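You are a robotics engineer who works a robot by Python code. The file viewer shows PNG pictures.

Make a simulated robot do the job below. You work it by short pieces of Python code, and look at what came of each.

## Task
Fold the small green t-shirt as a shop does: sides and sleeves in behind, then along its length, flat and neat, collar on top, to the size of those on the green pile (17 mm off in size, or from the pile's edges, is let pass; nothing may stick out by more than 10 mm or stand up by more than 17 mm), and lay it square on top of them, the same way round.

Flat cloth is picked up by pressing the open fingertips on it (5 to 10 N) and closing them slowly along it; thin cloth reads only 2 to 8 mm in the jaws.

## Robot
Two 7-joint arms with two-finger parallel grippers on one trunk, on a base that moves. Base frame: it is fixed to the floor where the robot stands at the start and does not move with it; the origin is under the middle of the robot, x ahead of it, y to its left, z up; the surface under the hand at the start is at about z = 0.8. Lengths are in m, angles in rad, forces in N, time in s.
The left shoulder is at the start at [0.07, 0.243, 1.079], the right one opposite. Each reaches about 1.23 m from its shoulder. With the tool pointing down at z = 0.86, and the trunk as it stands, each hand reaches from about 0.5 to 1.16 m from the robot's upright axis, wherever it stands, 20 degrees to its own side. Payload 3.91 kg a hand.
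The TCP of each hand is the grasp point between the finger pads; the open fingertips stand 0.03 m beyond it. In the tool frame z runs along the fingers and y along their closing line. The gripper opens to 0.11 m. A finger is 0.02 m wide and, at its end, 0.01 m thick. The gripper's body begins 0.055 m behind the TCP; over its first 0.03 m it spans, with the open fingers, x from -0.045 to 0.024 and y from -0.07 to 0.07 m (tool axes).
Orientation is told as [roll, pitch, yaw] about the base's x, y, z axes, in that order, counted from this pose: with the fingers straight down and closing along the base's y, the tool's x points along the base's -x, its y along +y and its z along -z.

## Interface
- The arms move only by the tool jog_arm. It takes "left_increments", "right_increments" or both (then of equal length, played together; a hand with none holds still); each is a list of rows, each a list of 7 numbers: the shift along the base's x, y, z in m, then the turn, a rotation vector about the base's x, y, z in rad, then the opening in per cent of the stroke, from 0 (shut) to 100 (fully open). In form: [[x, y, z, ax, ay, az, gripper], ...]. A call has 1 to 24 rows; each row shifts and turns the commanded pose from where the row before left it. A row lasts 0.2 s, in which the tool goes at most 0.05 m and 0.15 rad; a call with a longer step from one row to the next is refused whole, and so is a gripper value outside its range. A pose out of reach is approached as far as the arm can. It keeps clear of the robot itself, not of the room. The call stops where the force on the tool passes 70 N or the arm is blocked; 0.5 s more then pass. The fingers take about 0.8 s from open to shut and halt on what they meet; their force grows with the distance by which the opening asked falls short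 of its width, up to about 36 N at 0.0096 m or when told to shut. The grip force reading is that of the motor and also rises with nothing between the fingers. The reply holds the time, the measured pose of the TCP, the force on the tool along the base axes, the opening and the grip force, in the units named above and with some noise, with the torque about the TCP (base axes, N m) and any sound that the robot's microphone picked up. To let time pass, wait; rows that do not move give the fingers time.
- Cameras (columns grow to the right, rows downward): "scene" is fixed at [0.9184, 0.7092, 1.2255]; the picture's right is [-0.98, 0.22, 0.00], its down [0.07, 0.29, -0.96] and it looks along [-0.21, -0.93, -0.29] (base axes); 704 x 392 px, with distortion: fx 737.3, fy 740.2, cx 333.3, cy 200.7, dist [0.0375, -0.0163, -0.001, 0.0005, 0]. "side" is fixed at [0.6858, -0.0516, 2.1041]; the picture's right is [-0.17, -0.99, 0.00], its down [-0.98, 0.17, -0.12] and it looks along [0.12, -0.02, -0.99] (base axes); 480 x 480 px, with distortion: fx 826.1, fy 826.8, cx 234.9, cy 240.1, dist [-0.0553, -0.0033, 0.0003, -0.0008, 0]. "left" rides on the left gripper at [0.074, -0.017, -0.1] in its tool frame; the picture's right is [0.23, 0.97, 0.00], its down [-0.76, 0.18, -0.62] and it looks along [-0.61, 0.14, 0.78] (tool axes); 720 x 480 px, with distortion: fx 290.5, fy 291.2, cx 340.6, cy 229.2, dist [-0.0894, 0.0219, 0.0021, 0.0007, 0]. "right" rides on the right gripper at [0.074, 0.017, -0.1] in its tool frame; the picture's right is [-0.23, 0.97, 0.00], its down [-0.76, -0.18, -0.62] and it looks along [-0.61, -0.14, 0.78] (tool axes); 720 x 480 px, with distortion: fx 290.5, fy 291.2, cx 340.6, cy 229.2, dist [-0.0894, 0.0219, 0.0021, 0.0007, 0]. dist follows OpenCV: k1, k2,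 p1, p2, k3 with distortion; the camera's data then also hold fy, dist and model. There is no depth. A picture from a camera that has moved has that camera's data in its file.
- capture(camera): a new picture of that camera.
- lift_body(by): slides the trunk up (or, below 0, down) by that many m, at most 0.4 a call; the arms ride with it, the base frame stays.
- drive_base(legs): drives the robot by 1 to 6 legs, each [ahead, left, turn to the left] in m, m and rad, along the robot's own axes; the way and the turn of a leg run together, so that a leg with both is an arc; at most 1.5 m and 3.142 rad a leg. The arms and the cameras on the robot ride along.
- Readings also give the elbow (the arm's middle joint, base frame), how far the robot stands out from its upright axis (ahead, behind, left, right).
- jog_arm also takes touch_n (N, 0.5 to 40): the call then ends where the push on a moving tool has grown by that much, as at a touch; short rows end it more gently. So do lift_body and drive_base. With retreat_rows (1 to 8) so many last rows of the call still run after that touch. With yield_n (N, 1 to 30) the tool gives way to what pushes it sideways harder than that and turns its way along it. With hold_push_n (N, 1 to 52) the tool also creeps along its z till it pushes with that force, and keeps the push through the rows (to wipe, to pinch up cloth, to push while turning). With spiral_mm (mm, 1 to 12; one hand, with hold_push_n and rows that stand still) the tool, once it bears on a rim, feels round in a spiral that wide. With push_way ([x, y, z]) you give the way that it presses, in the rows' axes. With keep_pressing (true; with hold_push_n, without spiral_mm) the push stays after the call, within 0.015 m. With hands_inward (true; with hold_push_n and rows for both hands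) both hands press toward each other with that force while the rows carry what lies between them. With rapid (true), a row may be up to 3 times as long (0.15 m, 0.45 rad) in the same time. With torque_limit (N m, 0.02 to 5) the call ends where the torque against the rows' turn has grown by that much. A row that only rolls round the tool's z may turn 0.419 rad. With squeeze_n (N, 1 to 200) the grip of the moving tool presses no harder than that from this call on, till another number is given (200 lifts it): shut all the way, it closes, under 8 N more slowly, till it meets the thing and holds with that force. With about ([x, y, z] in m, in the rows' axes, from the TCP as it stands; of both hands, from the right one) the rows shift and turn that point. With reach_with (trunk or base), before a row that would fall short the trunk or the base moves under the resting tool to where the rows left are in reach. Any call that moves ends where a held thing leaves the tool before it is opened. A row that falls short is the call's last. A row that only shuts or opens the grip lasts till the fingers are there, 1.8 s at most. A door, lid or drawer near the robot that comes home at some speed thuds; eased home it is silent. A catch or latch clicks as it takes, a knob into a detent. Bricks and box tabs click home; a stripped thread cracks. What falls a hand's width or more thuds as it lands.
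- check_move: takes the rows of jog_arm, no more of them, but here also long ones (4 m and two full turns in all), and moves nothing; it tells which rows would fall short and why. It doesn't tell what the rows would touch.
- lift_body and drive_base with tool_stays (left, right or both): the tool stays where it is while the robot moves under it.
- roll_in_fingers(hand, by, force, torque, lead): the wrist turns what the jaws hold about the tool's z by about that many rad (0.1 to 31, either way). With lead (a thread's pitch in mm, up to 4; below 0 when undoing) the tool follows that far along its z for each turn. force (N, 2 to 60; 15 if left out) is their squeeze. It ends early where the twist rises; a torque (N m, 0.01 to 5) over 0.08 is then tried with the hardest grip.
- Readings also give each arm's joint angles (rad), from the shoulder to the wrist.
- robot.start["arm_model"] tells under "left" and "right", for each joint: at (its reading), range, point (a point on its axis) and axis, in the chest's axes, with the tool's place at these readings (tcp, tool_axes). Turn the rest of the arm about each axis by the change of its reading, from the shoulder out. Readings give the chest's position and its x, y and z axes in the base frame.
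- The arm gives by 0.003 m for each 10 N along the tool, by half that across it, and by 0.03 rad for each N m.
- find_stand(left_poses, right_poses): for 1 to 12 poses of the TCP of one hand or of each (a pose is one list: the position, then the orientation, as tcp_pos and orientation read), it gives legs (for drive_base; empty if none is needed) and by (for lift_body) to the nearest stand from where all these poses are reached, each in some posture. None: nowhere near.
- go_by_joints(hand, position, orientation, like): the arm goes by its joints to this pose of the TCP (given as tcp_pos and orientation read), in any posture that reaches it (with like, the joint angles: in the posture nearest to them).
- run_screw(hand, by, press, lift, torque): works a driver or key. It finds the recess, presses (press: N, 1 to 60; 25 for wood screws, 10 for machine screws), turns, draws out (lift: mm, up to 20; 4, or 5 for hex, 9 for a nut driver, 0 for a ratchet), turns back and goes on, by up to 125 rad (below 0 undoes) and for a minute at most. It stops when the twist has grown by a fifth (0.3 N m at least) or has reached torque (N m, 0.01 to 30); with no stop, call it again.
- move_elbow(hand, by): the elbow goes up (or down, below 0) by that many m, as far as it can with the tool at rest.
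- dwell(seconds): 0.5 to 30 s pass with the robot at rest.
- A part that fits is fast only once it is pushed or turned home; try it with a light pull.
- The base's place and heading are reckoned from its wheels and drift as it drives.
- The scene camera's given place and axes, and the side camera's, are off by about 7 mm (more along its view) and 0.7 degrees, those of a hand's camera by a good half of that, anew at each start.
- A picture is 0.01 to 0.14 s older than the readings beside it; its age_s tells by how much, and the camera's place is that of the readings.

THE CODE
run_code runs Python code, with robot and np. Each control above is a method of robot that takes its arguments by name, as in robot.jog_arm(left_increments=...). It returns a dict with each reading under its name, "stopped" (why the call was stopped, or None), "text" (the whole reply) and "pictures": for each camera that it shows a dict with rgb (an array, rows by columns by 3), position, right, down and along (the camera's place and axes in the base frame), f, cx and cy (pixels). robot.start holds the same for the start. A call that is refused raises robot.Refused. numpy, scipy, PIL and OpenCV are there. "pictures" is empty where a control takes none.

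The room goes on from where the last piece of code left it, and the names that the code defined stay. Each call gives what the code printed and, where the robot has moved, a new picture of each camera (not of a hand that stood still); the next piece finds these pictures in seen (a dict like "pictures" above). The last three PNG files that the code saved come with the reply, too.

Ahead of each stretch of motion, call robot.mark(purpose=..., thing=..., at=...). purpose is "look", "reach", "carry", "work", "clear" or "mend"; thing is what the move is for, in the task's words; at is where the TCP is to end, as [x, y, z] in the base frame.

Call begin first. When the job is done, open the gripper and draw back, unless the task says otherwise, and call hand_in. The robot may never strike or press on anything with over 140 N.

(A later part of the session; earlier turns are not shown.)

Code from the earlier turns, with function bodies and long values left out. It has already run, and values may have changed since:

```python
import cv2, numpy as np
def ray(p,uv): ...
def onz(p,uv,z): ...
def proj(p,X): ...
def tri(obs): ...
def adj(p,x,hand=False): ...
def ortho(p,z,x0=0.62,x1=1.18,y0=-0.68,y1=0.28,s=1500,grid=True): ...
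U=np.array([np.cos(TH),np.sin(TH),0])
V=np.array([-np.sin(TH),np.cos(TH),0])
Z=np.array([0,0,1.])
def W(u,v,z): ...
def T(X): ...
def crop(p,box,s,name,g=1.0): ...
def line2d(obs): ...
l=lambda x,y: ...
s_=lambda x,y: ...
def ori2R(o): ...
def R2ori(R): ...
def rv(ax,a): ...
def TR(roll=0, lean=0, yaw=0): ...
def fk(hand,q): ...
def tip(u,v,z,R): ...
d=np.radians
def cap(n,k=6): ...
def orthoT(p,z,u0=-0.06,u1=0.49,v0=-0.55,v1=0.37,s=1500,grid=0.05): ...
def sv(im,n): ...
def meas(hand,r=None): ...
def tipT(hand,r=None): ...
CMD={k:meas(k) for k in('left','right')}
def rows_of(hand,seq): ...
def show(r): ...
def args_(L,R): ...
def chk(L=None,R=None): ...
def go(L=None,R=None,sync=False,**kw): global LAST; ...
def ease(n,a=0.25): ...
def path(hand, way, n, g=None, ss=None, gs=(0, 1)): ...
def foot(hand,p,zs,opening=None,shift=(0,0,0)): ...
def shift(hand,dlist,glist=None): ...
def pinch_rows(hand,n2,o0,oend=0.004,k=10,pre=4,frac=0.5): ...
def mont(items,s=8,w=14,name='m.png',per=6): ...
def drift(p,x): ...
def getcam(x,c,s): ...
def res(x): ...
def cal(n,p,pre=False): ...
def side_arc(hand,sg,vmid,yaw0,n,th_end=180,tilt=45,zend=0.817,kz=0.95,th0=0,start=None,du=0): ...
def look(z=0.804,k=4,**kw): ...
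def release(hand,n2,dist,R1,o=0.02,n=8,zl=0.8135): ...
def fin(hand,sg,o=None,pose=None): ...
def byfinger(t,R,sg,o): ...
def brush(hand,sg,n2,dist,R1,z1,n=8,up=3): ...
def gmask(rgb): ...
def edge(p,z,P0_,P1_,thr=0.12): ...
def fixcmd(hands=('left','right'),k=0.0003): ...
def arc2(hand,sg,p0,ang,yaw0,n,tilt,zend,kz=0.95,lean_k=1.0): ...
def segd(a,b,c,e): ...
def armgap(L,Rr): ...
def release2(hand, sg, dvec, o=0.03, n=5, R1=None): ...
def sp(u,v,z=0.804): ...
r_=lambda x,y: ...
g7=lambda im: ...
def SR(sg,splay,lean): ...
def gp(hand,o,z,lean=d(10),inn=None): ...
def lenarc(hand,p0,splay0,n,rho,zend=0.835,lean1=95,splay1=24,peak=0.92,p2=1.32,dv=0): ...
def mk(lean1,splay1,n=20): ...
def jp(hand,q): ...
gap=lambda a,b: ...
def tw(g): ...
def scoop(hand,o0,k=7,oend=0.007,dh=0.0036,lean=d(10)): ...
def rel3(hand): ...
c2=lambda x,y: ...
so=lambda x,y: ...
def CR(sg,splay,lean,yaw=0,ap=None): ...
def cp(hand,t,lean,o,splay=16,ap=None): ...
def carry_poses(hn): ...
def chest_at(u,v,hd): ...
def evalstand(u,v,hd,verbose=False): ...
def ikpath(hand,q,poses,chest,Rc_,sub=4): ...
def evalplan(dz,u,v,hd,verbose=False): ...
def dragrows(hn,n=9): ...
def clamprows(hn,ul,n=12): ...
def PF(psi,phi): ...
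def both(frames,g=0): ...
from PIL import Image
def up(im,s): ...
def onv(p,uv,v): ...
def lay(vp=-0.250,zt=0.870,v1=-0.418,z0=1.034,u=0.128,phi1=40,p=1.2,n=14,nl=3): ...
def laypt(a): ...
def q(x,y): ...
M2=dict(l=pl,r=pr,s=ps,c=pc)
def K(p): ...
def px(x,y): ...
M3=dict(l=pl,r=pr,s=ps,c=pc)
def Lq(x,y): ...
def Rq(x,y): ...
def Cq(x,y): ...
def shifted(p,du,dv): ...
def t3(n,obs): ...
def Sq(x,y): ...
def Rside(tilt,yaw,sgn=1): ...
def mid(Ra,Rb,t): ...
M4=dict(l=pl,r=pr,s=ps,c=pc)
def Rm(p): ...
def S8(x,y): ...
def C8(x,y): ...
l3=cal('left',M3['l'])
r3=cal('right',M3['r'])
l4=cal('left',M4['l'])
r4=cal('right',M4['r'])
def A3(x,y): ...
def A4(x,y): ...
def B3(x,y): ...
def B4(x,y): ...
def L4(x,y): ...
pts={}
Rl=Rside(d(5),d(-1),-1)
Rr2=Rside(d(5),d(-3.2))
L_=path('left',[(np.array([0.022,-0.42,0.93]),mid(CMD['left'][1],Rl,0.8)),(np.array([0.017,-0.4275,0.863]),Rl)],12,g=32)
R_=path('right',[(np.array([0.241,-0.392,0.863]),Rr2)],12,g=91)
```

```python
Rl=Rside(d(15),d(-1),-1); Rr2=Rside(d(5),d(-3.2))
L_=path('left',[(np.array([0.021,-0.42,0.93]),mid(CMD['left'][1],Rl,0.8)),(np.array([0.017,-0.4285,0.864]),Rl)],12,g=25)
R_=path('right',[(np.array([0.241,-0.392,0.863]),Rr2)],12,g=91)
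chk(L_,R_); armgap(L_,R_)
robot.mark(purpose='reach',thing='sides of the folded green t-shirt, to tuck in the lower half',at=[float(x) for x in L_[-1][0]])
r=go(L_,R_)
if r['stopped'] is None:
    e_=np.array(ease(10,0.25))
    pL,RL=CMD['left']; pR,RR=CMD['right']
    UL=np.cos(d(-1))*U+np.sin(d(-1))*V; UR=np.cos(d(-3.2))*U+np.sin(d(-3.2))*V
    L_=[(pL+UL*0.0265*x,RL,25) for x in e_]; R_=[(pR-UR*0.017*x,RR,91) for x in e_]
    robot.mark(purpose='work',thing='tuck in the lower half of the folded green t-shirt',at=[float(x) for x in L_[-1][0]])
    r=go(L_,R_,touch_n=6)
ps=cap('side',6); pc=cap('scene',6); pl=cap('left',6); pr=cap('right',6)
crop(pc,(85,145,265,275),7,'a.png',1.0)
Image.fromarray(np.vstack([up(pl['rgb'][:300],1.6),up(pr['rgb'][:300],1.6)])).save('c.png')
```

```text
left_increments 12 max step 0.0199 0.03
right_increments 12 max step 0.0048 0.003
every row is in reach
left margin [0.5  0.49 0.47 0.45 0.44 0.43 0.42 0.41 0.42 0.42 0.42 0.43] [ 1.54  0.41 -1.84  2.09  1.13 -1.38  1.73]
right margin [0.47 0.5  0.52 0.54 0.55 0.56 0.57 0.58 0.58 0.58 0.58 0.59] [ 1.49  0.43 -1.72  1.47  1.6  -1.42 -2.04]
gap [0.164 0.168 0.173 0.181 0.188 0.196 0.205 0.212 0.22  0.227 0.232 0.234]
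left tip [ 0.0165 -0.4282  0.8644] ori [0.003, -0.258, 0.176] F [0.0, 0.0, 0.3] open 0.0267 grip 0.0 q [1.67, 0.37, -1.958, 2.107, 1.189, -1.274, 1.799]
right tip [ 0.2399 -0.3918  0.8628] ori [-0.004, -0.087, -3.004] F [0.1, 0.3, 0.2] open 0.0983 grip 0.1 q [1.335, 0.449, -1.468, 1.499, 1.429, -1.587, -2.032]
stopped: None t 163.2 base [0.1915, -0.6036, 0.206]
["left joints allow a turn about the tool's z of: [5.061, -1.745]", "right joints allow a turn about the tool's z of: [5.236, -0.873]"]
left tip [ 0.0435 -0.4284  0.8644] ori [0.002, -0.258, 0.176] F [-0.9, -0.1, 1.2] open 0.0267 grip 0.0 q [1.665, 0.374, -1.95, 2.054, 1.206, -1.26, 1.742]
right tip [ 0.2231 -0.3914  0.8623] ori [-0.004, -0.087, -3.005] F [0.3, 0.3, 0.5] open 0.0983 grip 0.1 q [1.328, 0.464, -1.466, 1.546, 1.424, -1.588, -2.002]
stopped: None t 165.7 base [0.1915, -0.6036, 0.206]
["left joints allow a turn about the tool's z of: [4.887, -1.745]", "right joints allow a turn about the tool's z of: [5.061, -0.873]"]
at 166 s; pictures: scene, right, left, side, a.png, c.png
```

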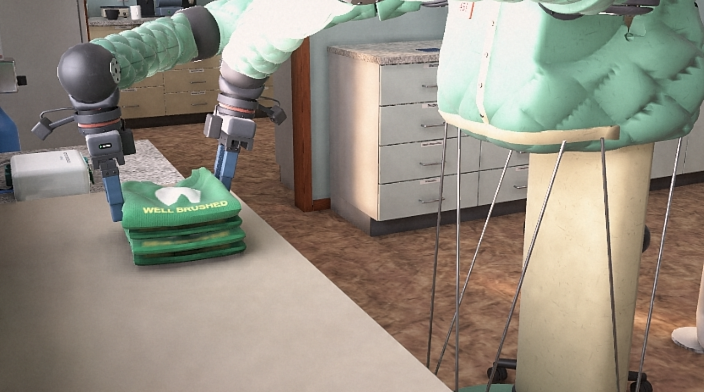

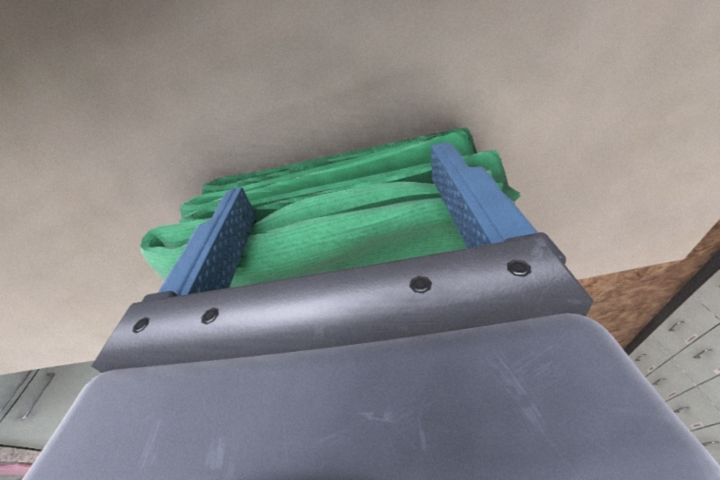

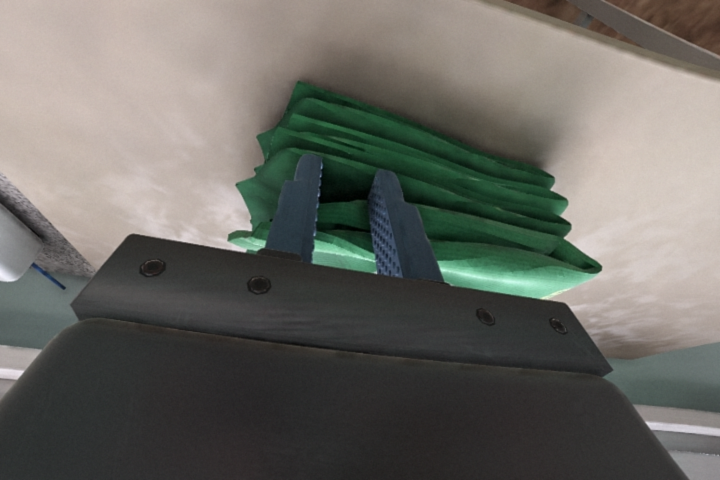

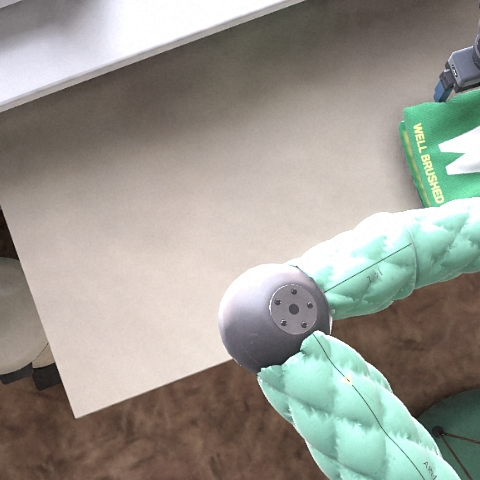

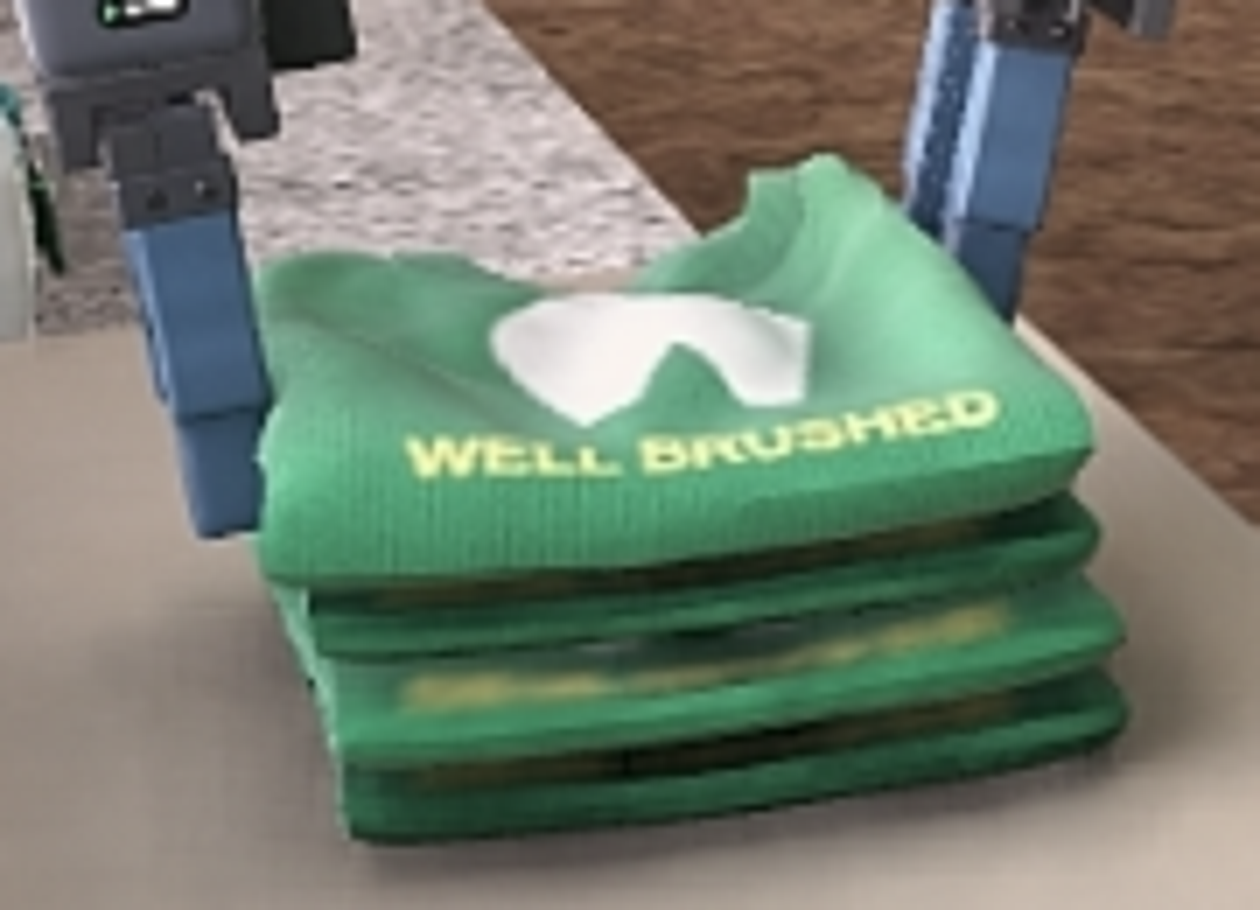

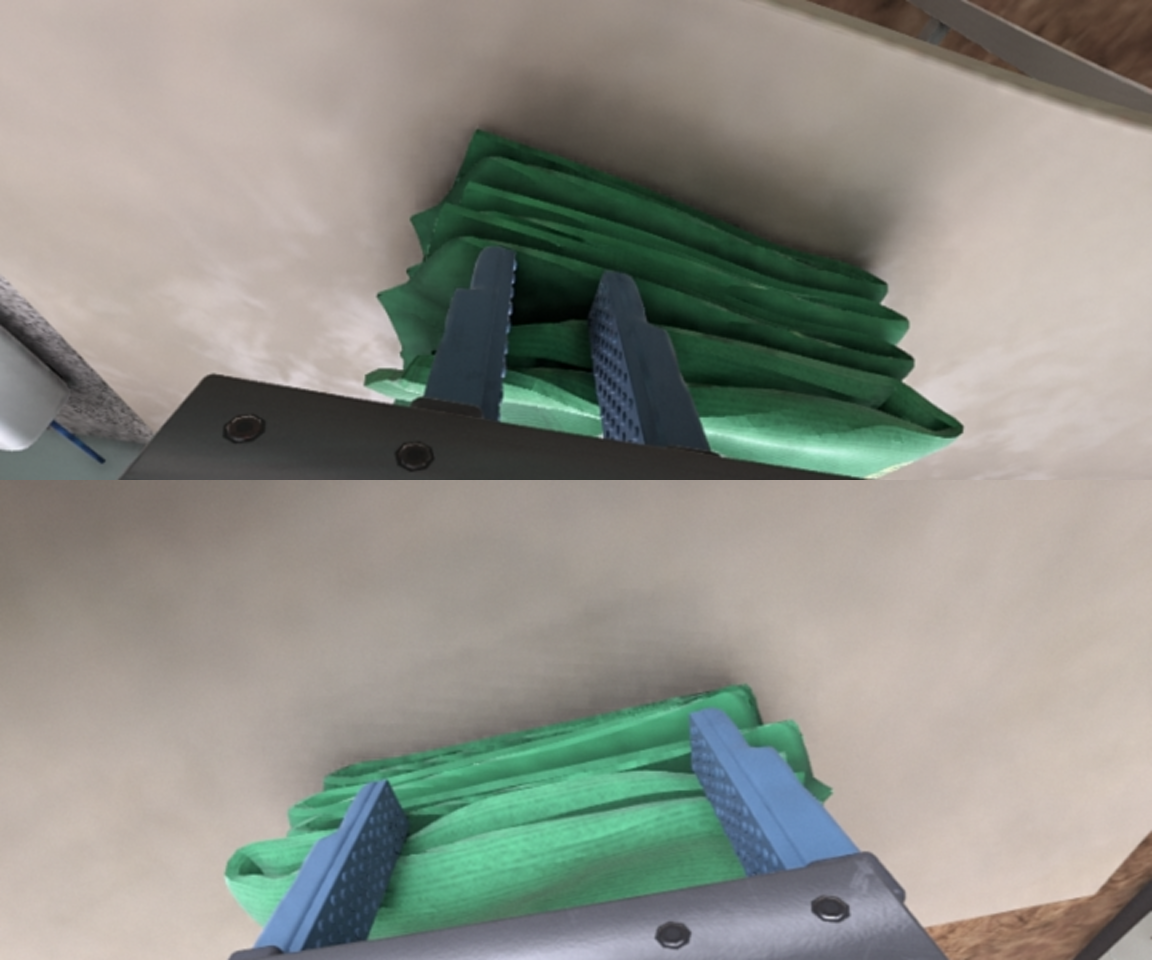

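```python
pL,RL=CMD['left']; pR,RR=CMD['right']
out=[0.002,0.006,0.012,0.018,0.024,0.028,0.030,0.030,0.028,0.025,0.022,0.020,0.019]
upz=[0,0,0,0.001,0.005,0.014,0.029,0.048,0.068,0.086,0.100,0.108,0.111]
Rl2=Rside(d(5),d(-1),-1)
tt=[0,0,0,0,0,0.05,0.15,0.32,0.52,0.72,0.88,0.97,1]
L_=[(pL-UL*x+Z*z_,mid(RL,Rl2,t_),25+t_*50) for x,z_,t_ in zip(out,upz,tt)]
R_=[(pR+UR*x*0.8+Z*z_,RR,91) for x,z_ in zip(out,upz)]
chk(L_,R_); armgap(L_,R_)
robot.mark(purpose='clear',thing='folded green t-shirt on the green pile',at=[float(x) for x in L_[-1][0]])
r=go(L_,R_)
ps=cap('side',8); pc=cap('scene',8); pl=cap('left',8); pr=cap('right',8)
M5=dict(l=pl,r=pr,s=ps,c=pc)
crop(pc,(105,155,255,275),9,'a.png',1.0)
crop(pl,(210,30,570,280),4,'b.png',0.8)
crop(pr,(170,30,530,280),4,'c.png',1.0)
```

```text
left_increments 13 max step 0.0201 0.034
right_increments 13 max step 0.0201 0.0
every row is in reach
left margin [0.47 0.47 0.45 0.44 0.43 0.42 0.41 0.42 0.42 0.44 0.45 0.46 0.47] [ 1.7   0.42 -1.76  2.05  1.52 -1.4   1.6 ]
right margin [0.47 0.5  0.53 0.54 0.55 0.55 0.55 0.54 0.53 0.53 0.52 0.52 0.53] [ 1.65  0.45 -1.73  1.51  1.72 -1.48 -2.03]
gap [0.197 0.204 0.214 0.222 0.23  0.234 0.235 0.23  0.222 0.213 0.205 0.2   0.198]
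left tip [ 0.0196 -0.4284  0.9745] ori [0.0, -0.091, 0.175] F [-0.1, 0.0, -0.1] open 0.0809 grip 0.1 q [1.77, 0.41, -1.824, 2.068, 1.548, -1.337, 1.62]
right tip [ 0.2384 -0.3926  0.9729] ori [-0.004, -0.087, -3.005] F [0.1, 0.4, 0.2] open 0.0983 grip 0.0 q [1.433, 0.459, -1.41, 1.539, 1.515, -1.695, -2.002]
stopped: None t 168.8 base [0.1915, -0.6036, 0.206]
["left joints allow a turn about the tool's z of: [4.538, -1.396]", "right joints allow a turn about the tool's z of: [5.061, -0.873]"]
at 169 s; pictures: scene, right, left, side, a.png, b.png, c.png
```

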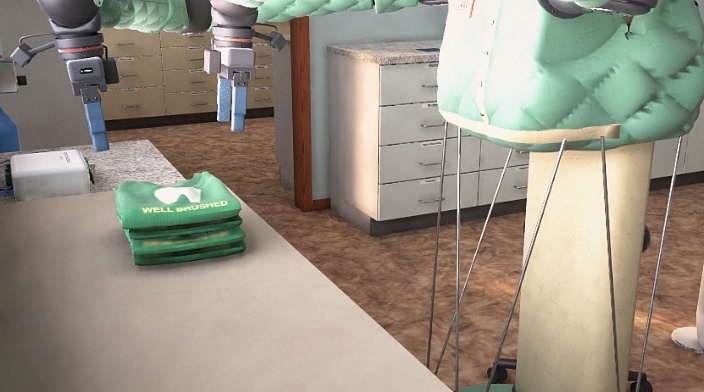

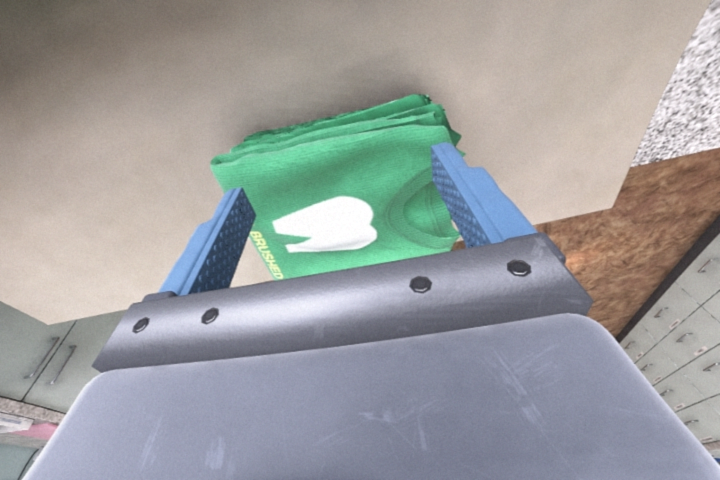

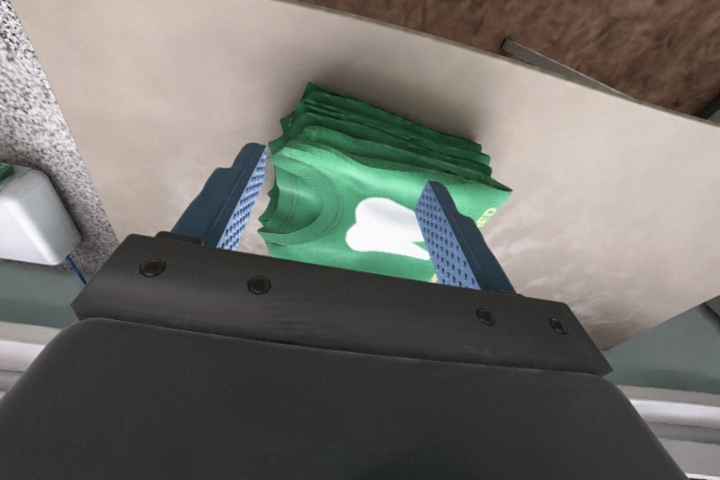

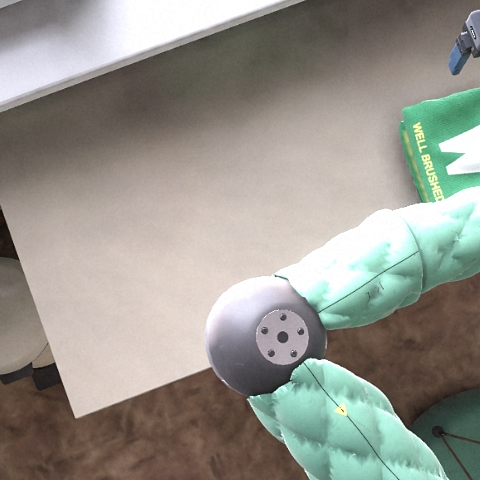

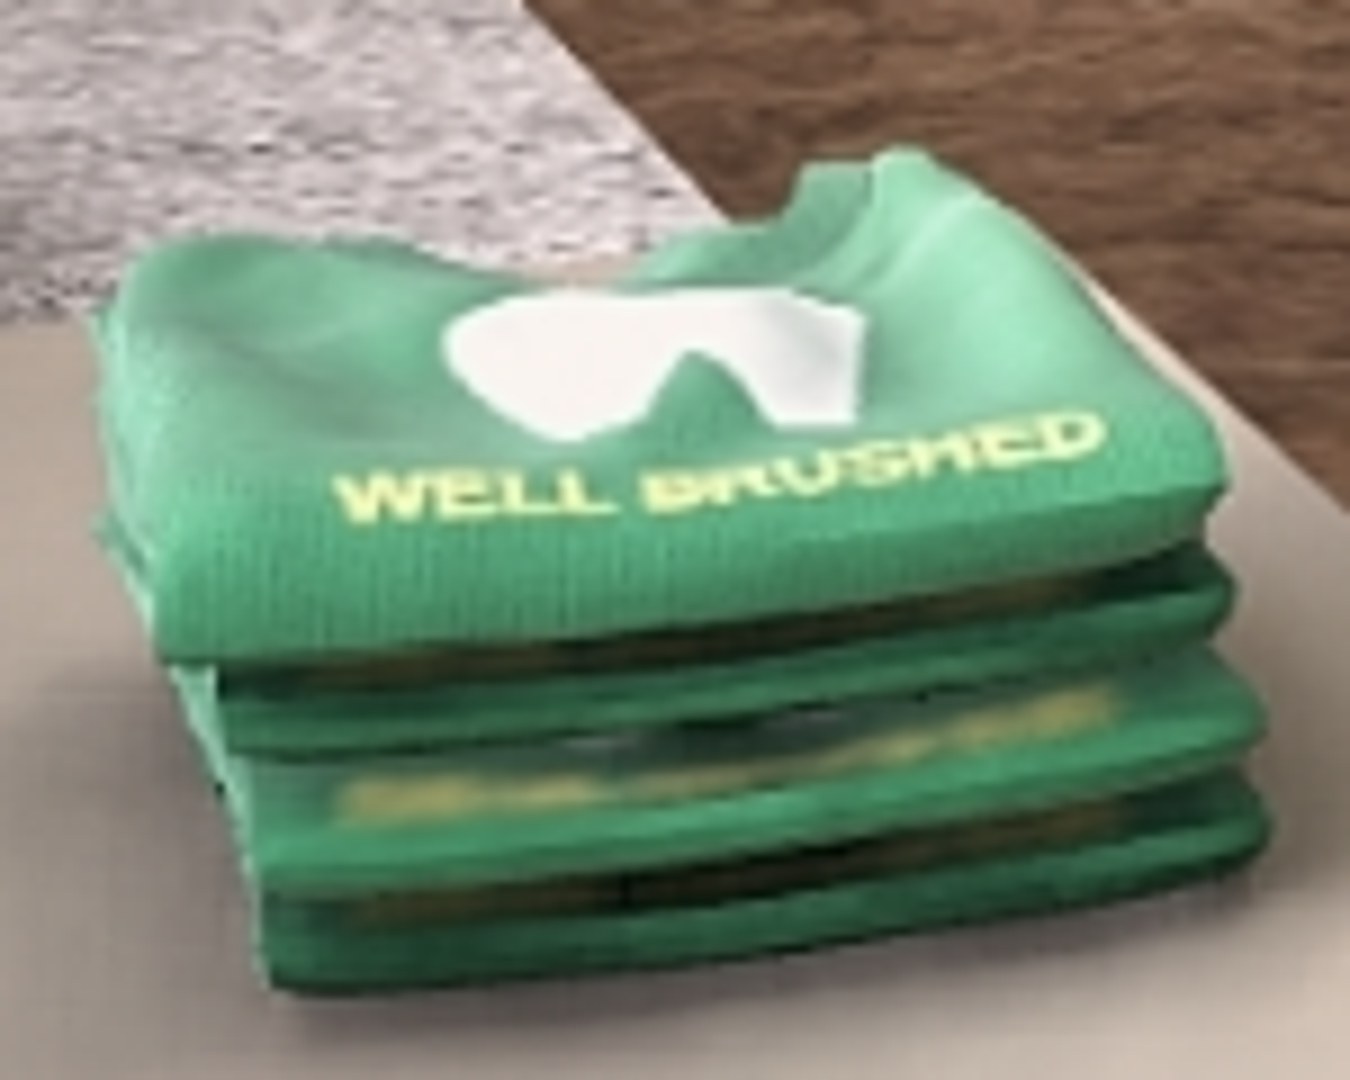

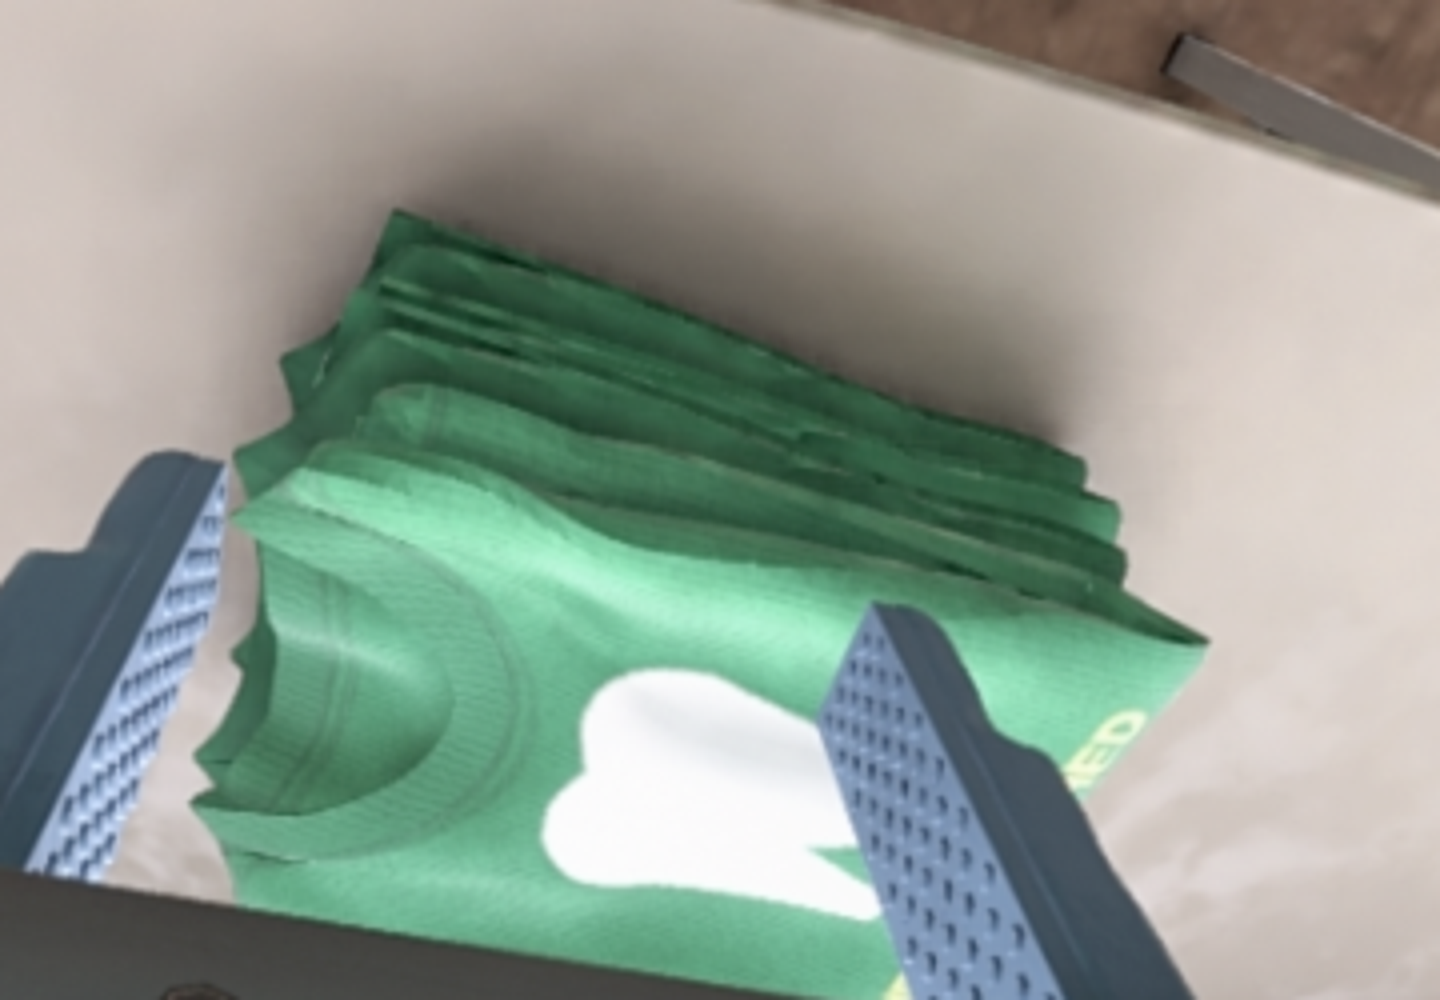

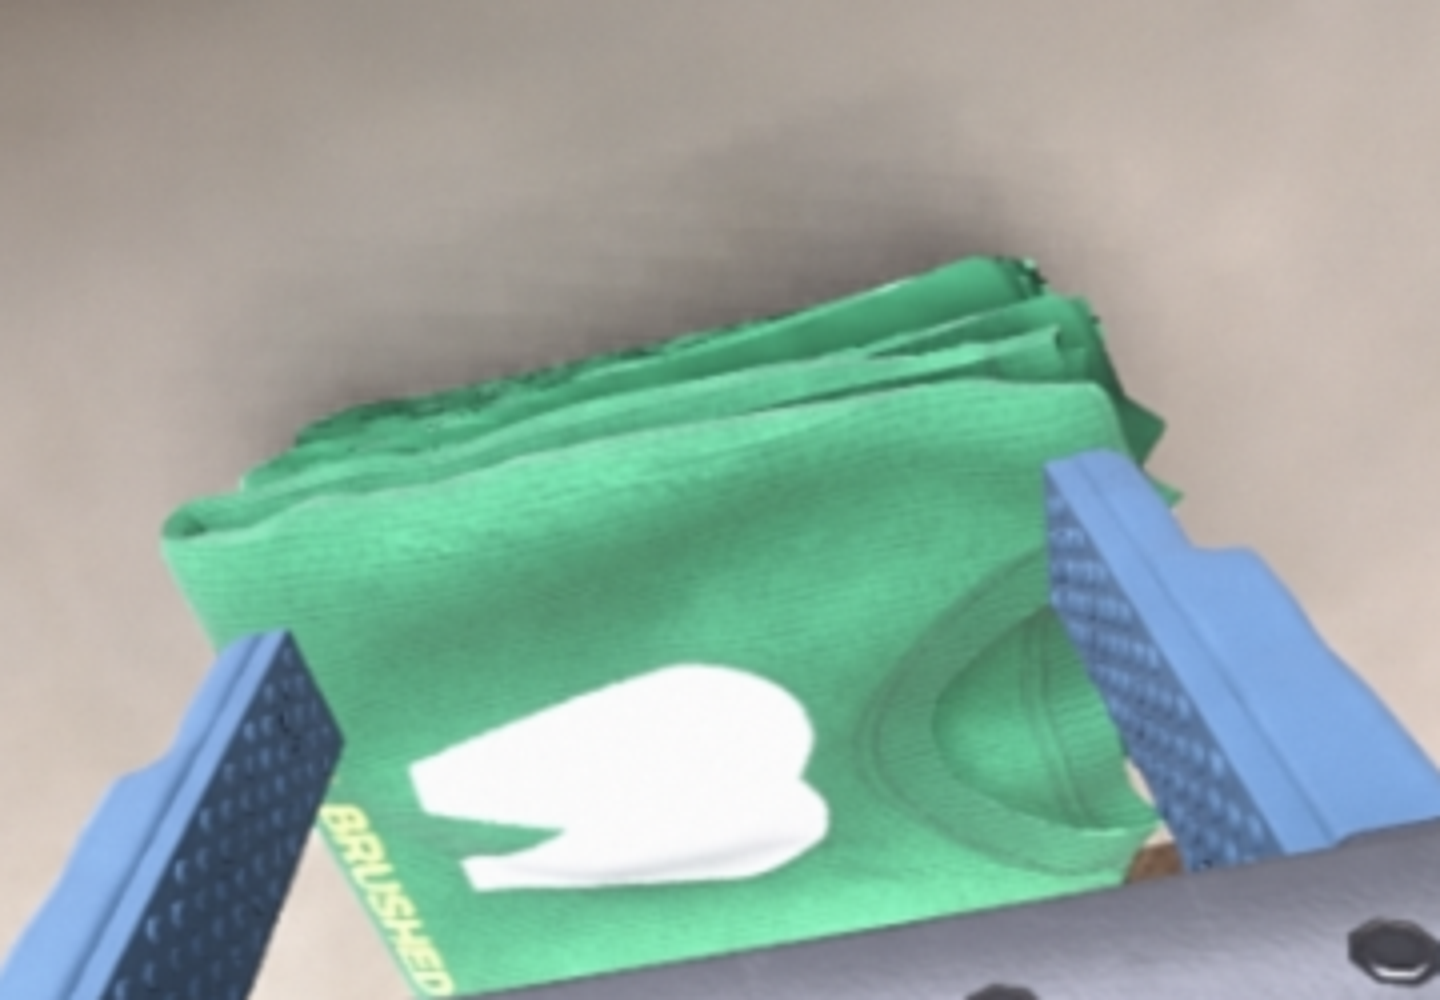

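```python
l5=cal('left',M5['l']); r5=cal('right',M5['r']); c5=shifted(cal('scene',M5['c']),-0.004,0.004); s5=shifted(cal('side',M5['s']),-0.004,0.004)
print(T(l5['position']),T(r5['position']))
def L5(x,y): return (210+(x+0.5)/4-0.5,30+(y+0.5)/4-0.5)
def R5(x,y): return (170+(x+0.5)/4-0.5,30+(y+0.5)/4-0.5)
def oz(p,a,zs): return [T(np.array(onz(p,a,z)).reshape(3)).round(4).tolist() for z in zs]
print('lower near')
for a in [(372,400),(432,386),(480,395),(560,427),(650,443),(750,472),(900,520),(1120,590)]: print(oz(l5,L5(*a),(0.866,0.873)))
print('upper near')
for a in [(325,447),(400,448),(470,466),(550,495),(700,522),(860,553),(1030,597),(1208,641)]: print(oz(l5,L5(*a),(0.877,0.884)))
print('pile near top')
for a in [(390,332),(600,378),(800,445),(1127,553)]: print(oz(l5,L5(*a),(0.852,)))
print('lower far')
for a in [(185,502),(300,480),(400,462),(550,413),(700,377),(850,353),(1000,337),(1057,325)]: print(oz(r5,R5(*a),(0.866,0.873)))
print('upper far')
for a in [(163,540),(300,502),(400,487),(550,452),(700,422),(850,395),(970,378),(1100,386)]: print(oz(r5,R5(*a),(0.879,0.886)))
t3('notch',[(l5,L5(805,848)),(r5,R5(567,829))]); t3('top notch',[(l5,L5(583,770)),(r5,R5(802,780))])
t3('near tip',[(l5,L5(232,518)),(r5,R5(1163,822))]); t3('far tip',[(l5,L5(192,803)),(r5,R5(1185,497))])
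t3('collar low',[(l5,L5(452,700)),(r5,R5(935,730))])
crop(M5['l'],(262,100,392,190),11,'a.png',0.7)
```

```text
[-0.0609 -0.4459  1.0978] [ 0.3218 -0.416   1.0984]
lower near
[[0.0491, -0.4593, 0.866], [0.0458, -0.4589, 0.873]]
[[0.0434, -0.4474, 0.866], [0.0403, -0.4474, 0.873]]
[[0.0432, -0.4373, 0.866], [0.0401, -0.4375, 0.873]]
[[0.0465, -0.4193, 0.866], [0.0433, -0.4201, 0.873]]
[[0.0458, -0.3997, 0.866], [0.0426, -0.4011, 0.873]]
[[0.0474, -0.3765, 0.866], [0.0442, -0.3786, 0.873]]
[[0.0508, -0.3396, 0.866], [0.0474, -0.3428, 0.873]]
[[0.0554, -0.2806, 0.866], [0.0519, -0.2855, 0.873]]
upper near
[[0.0562, -0.4669, 0.877], [0.0524, -0.4662, 0.884]]
[[0.0531, -0.4516, 0.877], [0.0495, -0.4515, 0.884]]
[[0.054, -0.4368, 0.877], [0.0503, -0.4371, 0.884]]
[[0.0569, -0.4191, 0.877], [0.0532, -0.4199, 0.884]]
[[0.0559, -0.3863, 0.877], [0.0522, -0.3882, 0.884]]
[[0.0551, -0.3498, 0.877], [0.0515, -0.3529, 0.884]]
[[0.0566, -0.3076, 0.877], [0.0529, -0.312, 0.884]]
[[0.0574, -0.2601, 0.877], [0.0537, -0.266, 0.884]]
pile near top
[[0.0396, -0.4583, 0.852]]
[[0.0399, -0.4118, 0.852]]
[[0.0449, -0.3635, 0.852]]
[[0.0524, -0.2747, 0.852]]
lower far
[[0.2294, -0.2774, 0.866], [0.2322, -0.2816, 0.873]]
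[[0.2262, -0.3048, 0.866], [0.2291, -0.3082, 0.873]]
[[0.2234, -0.3278, 0.866], [0.2263, -0.3305, 0.873]]
[[0.2242, -0.363, 0.866], [0.2272, -0.3646, 0.873]]
[[0.2226, -0.3955, 0.866], [0.2256, -0.3962, 0.873]]
[[0.2188, -0.4265, 0.866], [0.2219, -0.4262, 0.873]]
[[0.2137, -0.4569, 0.866], [0.217, -0.4557, 0.873]]
[[0.2131, -0.4686, 0.866], [0.2163, -0.467, 0.873]]
upper far
[[0.228, -0.2754, 0.879], [0.231, -0.2799, 0.886]]
[[0.2269, -0.3086, 0.879], [0.23, -0.312, 0.886]]
[[0.2237, -0.3303, 0.879], [0.2268, -0.333, 0.886]]
[[0.2217, -0.363, 0.879], [0.2249, -0.3647, 0.886]]
[[0.219, -0.3941, 0.879], [0.2223, -0.3948, 0.886]]
[[0.2161, -0.4243, 0.879], [0.2195, -0.424, 0.886]]
[[0.213, -0.4479, 0.879], [0.2165, -0.4469, 0.886]]
[[0.2042, -0.4731, 0.879], [0.2079, -0.4713, 0.886]]
notch [ 0.1308 -0.3348  0.8922] [[0.7, 0.3], [0.6, -0.4]]
top notch [ 0.1234 -0.3944  0.8857] [[0.9, 0.2], [0.9, -0.4]]
near tip [ 0.0745 -0.484   0.881 ] [[0.3, -0.0], [0.3, -0.0]]
far tip [ 0.1696 -0.4922  0.8732] [[0.3, -0.0], [0.4, -0.1]]
collar low [ 0.1187 -0.4291  0.8735] [[0.5, 0.1], [0.5, -0.1]]
at 169 s; pictures: a.png
```

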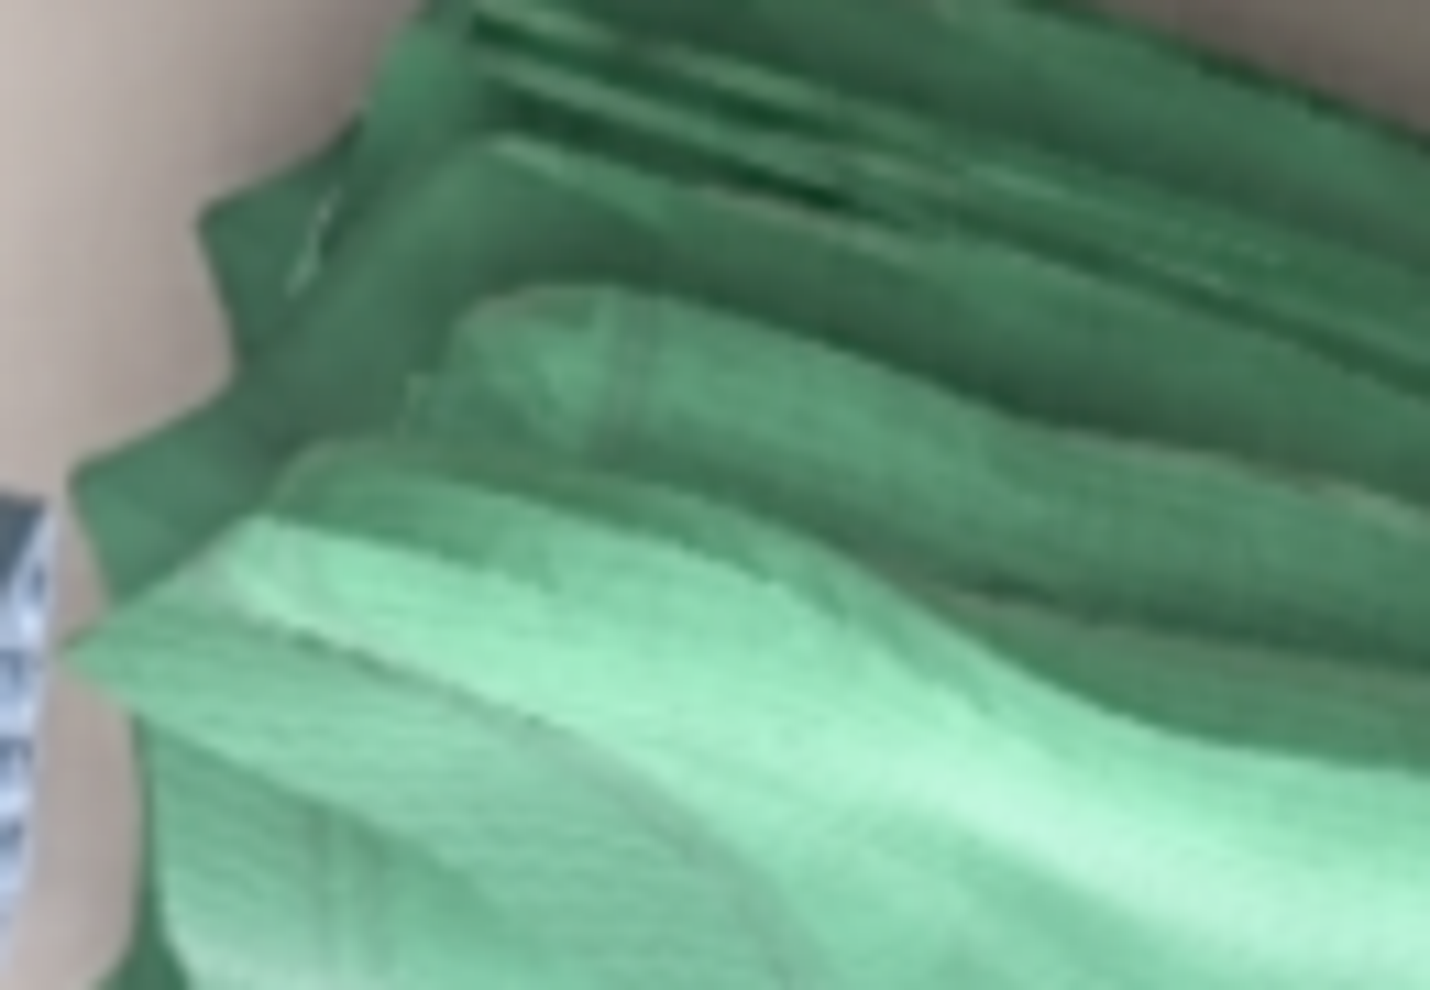

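```python
Rl=Rside(d(8),d(-1),-1)
tips=[(0.0196,-0.428,0.968),(0.0197,-0.427,0.953),(0.020,-0.426,0.931),(0.020,-0.425,0.907),(0.0205,-0.424,0.886),(0.022,-0.423,0.872),(0.0255,-0.4225,0.865),(0.031,-0.4225,0.864),(0.037,-0.4225,0.864),(0.0425,-0.4225,0.864),(0.047,-0.4225,0.864),(0.0495,-0.4225,0.864),(0.050,-0.4225,0.864),(0.050,-0.4225,0.864)]
gs_=[70,62,52,42,34,28,28,28,28,28,28,28,28,28]
R0_=CMD['left'][1]
def tp(t,R): return W(*t)-0.03*R[:,2]
L_=[]
for i,(t_,g) in enumerate(zip(tips,gs_)):
    R2=mid(R0_,Rl,min(1,(i+1)/5)); L_.append((tp(t_,R2),R2,g))
tips2=[(0.048,-0.4225,0.864),(0.043,-0.4225,0.864),(0.036,-0.4225,0.864),(0.029,-0.4225,0.866),(0.023,-0.4225,0.873),(0.020,-0.4225,0.888),(0.021,-0.422,0.910),(0.026,-0.421,0.934),(0.034,-0.420,0.956),(0.042,-0.419,0.974),(0.048,-0.418,0.986),(0.050,-0.418,0.990)]
gs2=[28,28,28,28,28,34,46,60,74,88,100,100]
Rl3=Rside(d(0),d(-1),-1)
L2=[]
for i,(t_,g) in enumerate(zip(tips2,gs2)):
    R2=mid(Rl,Rl3,np.clip((i-4)/7,0,1)); L2.append((tp(t_,R2),R2,g))
chk(L_,None)
robot.mark(purpose='work',thing='tuck in the lower half of the folded green t-shirt',at=[float(x) for x in L_[-1][0]])
r=go(L_,None)
pcp=robot.capture(camera='scene')['pictures']['scene']
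robot.mark(purpose='clear',thing='folded green t-shirt on the green pile',at=[float(x) for x in L2[-1][0]])
r=go(L2,None)
ps=cap('side',8); pc=cap('scene',8); pl=cap('left',8); pr=cap('right',8)
M6=dict(l=pl,r=pr,s=ps,c=pc)
crop(pc,(105,155,255,275),9,'a.png',1.0)
crop(pl,(200,10,560,280),4,'b.png',0.8)
crop(pcp,(105,145,255,275),7,'c.png',1.0)
```

```text
left_increments 14 max step 0.0241 0.01
every row is in reach
left tip [ 0.0494 -0.4226  0.8643] ori [-0.002, -0.141, 0.173] F [-1.3, -0.1, 0.9] open 0.0307 grip 0.1 q [1.651, 0.391, -1.93, 2.0, 1.339, -1.244, 1.628]
right tip [ 0.2384 -0.3924  0.9734] ori [-0.004, -0.087, -3.005] F [0.0, 0.2, 0.1] open 0.0983 grip 0.0 q [1.431, 0.459, -1.412, 1.539, 1.513, -1.693, -2.002]
stopped: None t 171.7 base [0.1915, -0.6036, 0.206]
["left joints allow a turn about the tool's z of: [4.538, -1.396]"]
left tip [ 0.0503 -0.4179  0.99  ] ori [-0.007, -0.007, 0.173] F [0.2, 0.2, -0.5] open 0.1099 grip 0.1 q [1.763, 0.433, -1.792, 1.979, 1.66, -1.367, 1.491]
right tip [ 0.2385 -0.3923  0.9733] ori [-0.004, -0.087, -3.005] F [0.3, 0.2, 0.0] open 0.0983 grip 0.1 q [1.433, 0.459, -1.41, 1.539, 1.515, -1.695, -2.002]
stopped: None t 174.6 base [0.1915, -0.6036, 0.206]
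["left joints allow a turn about the tool's z of: [4.363, -1.571]"]
at 175 s; pictures: scene, left, side, a.png, b.png, c.png
```

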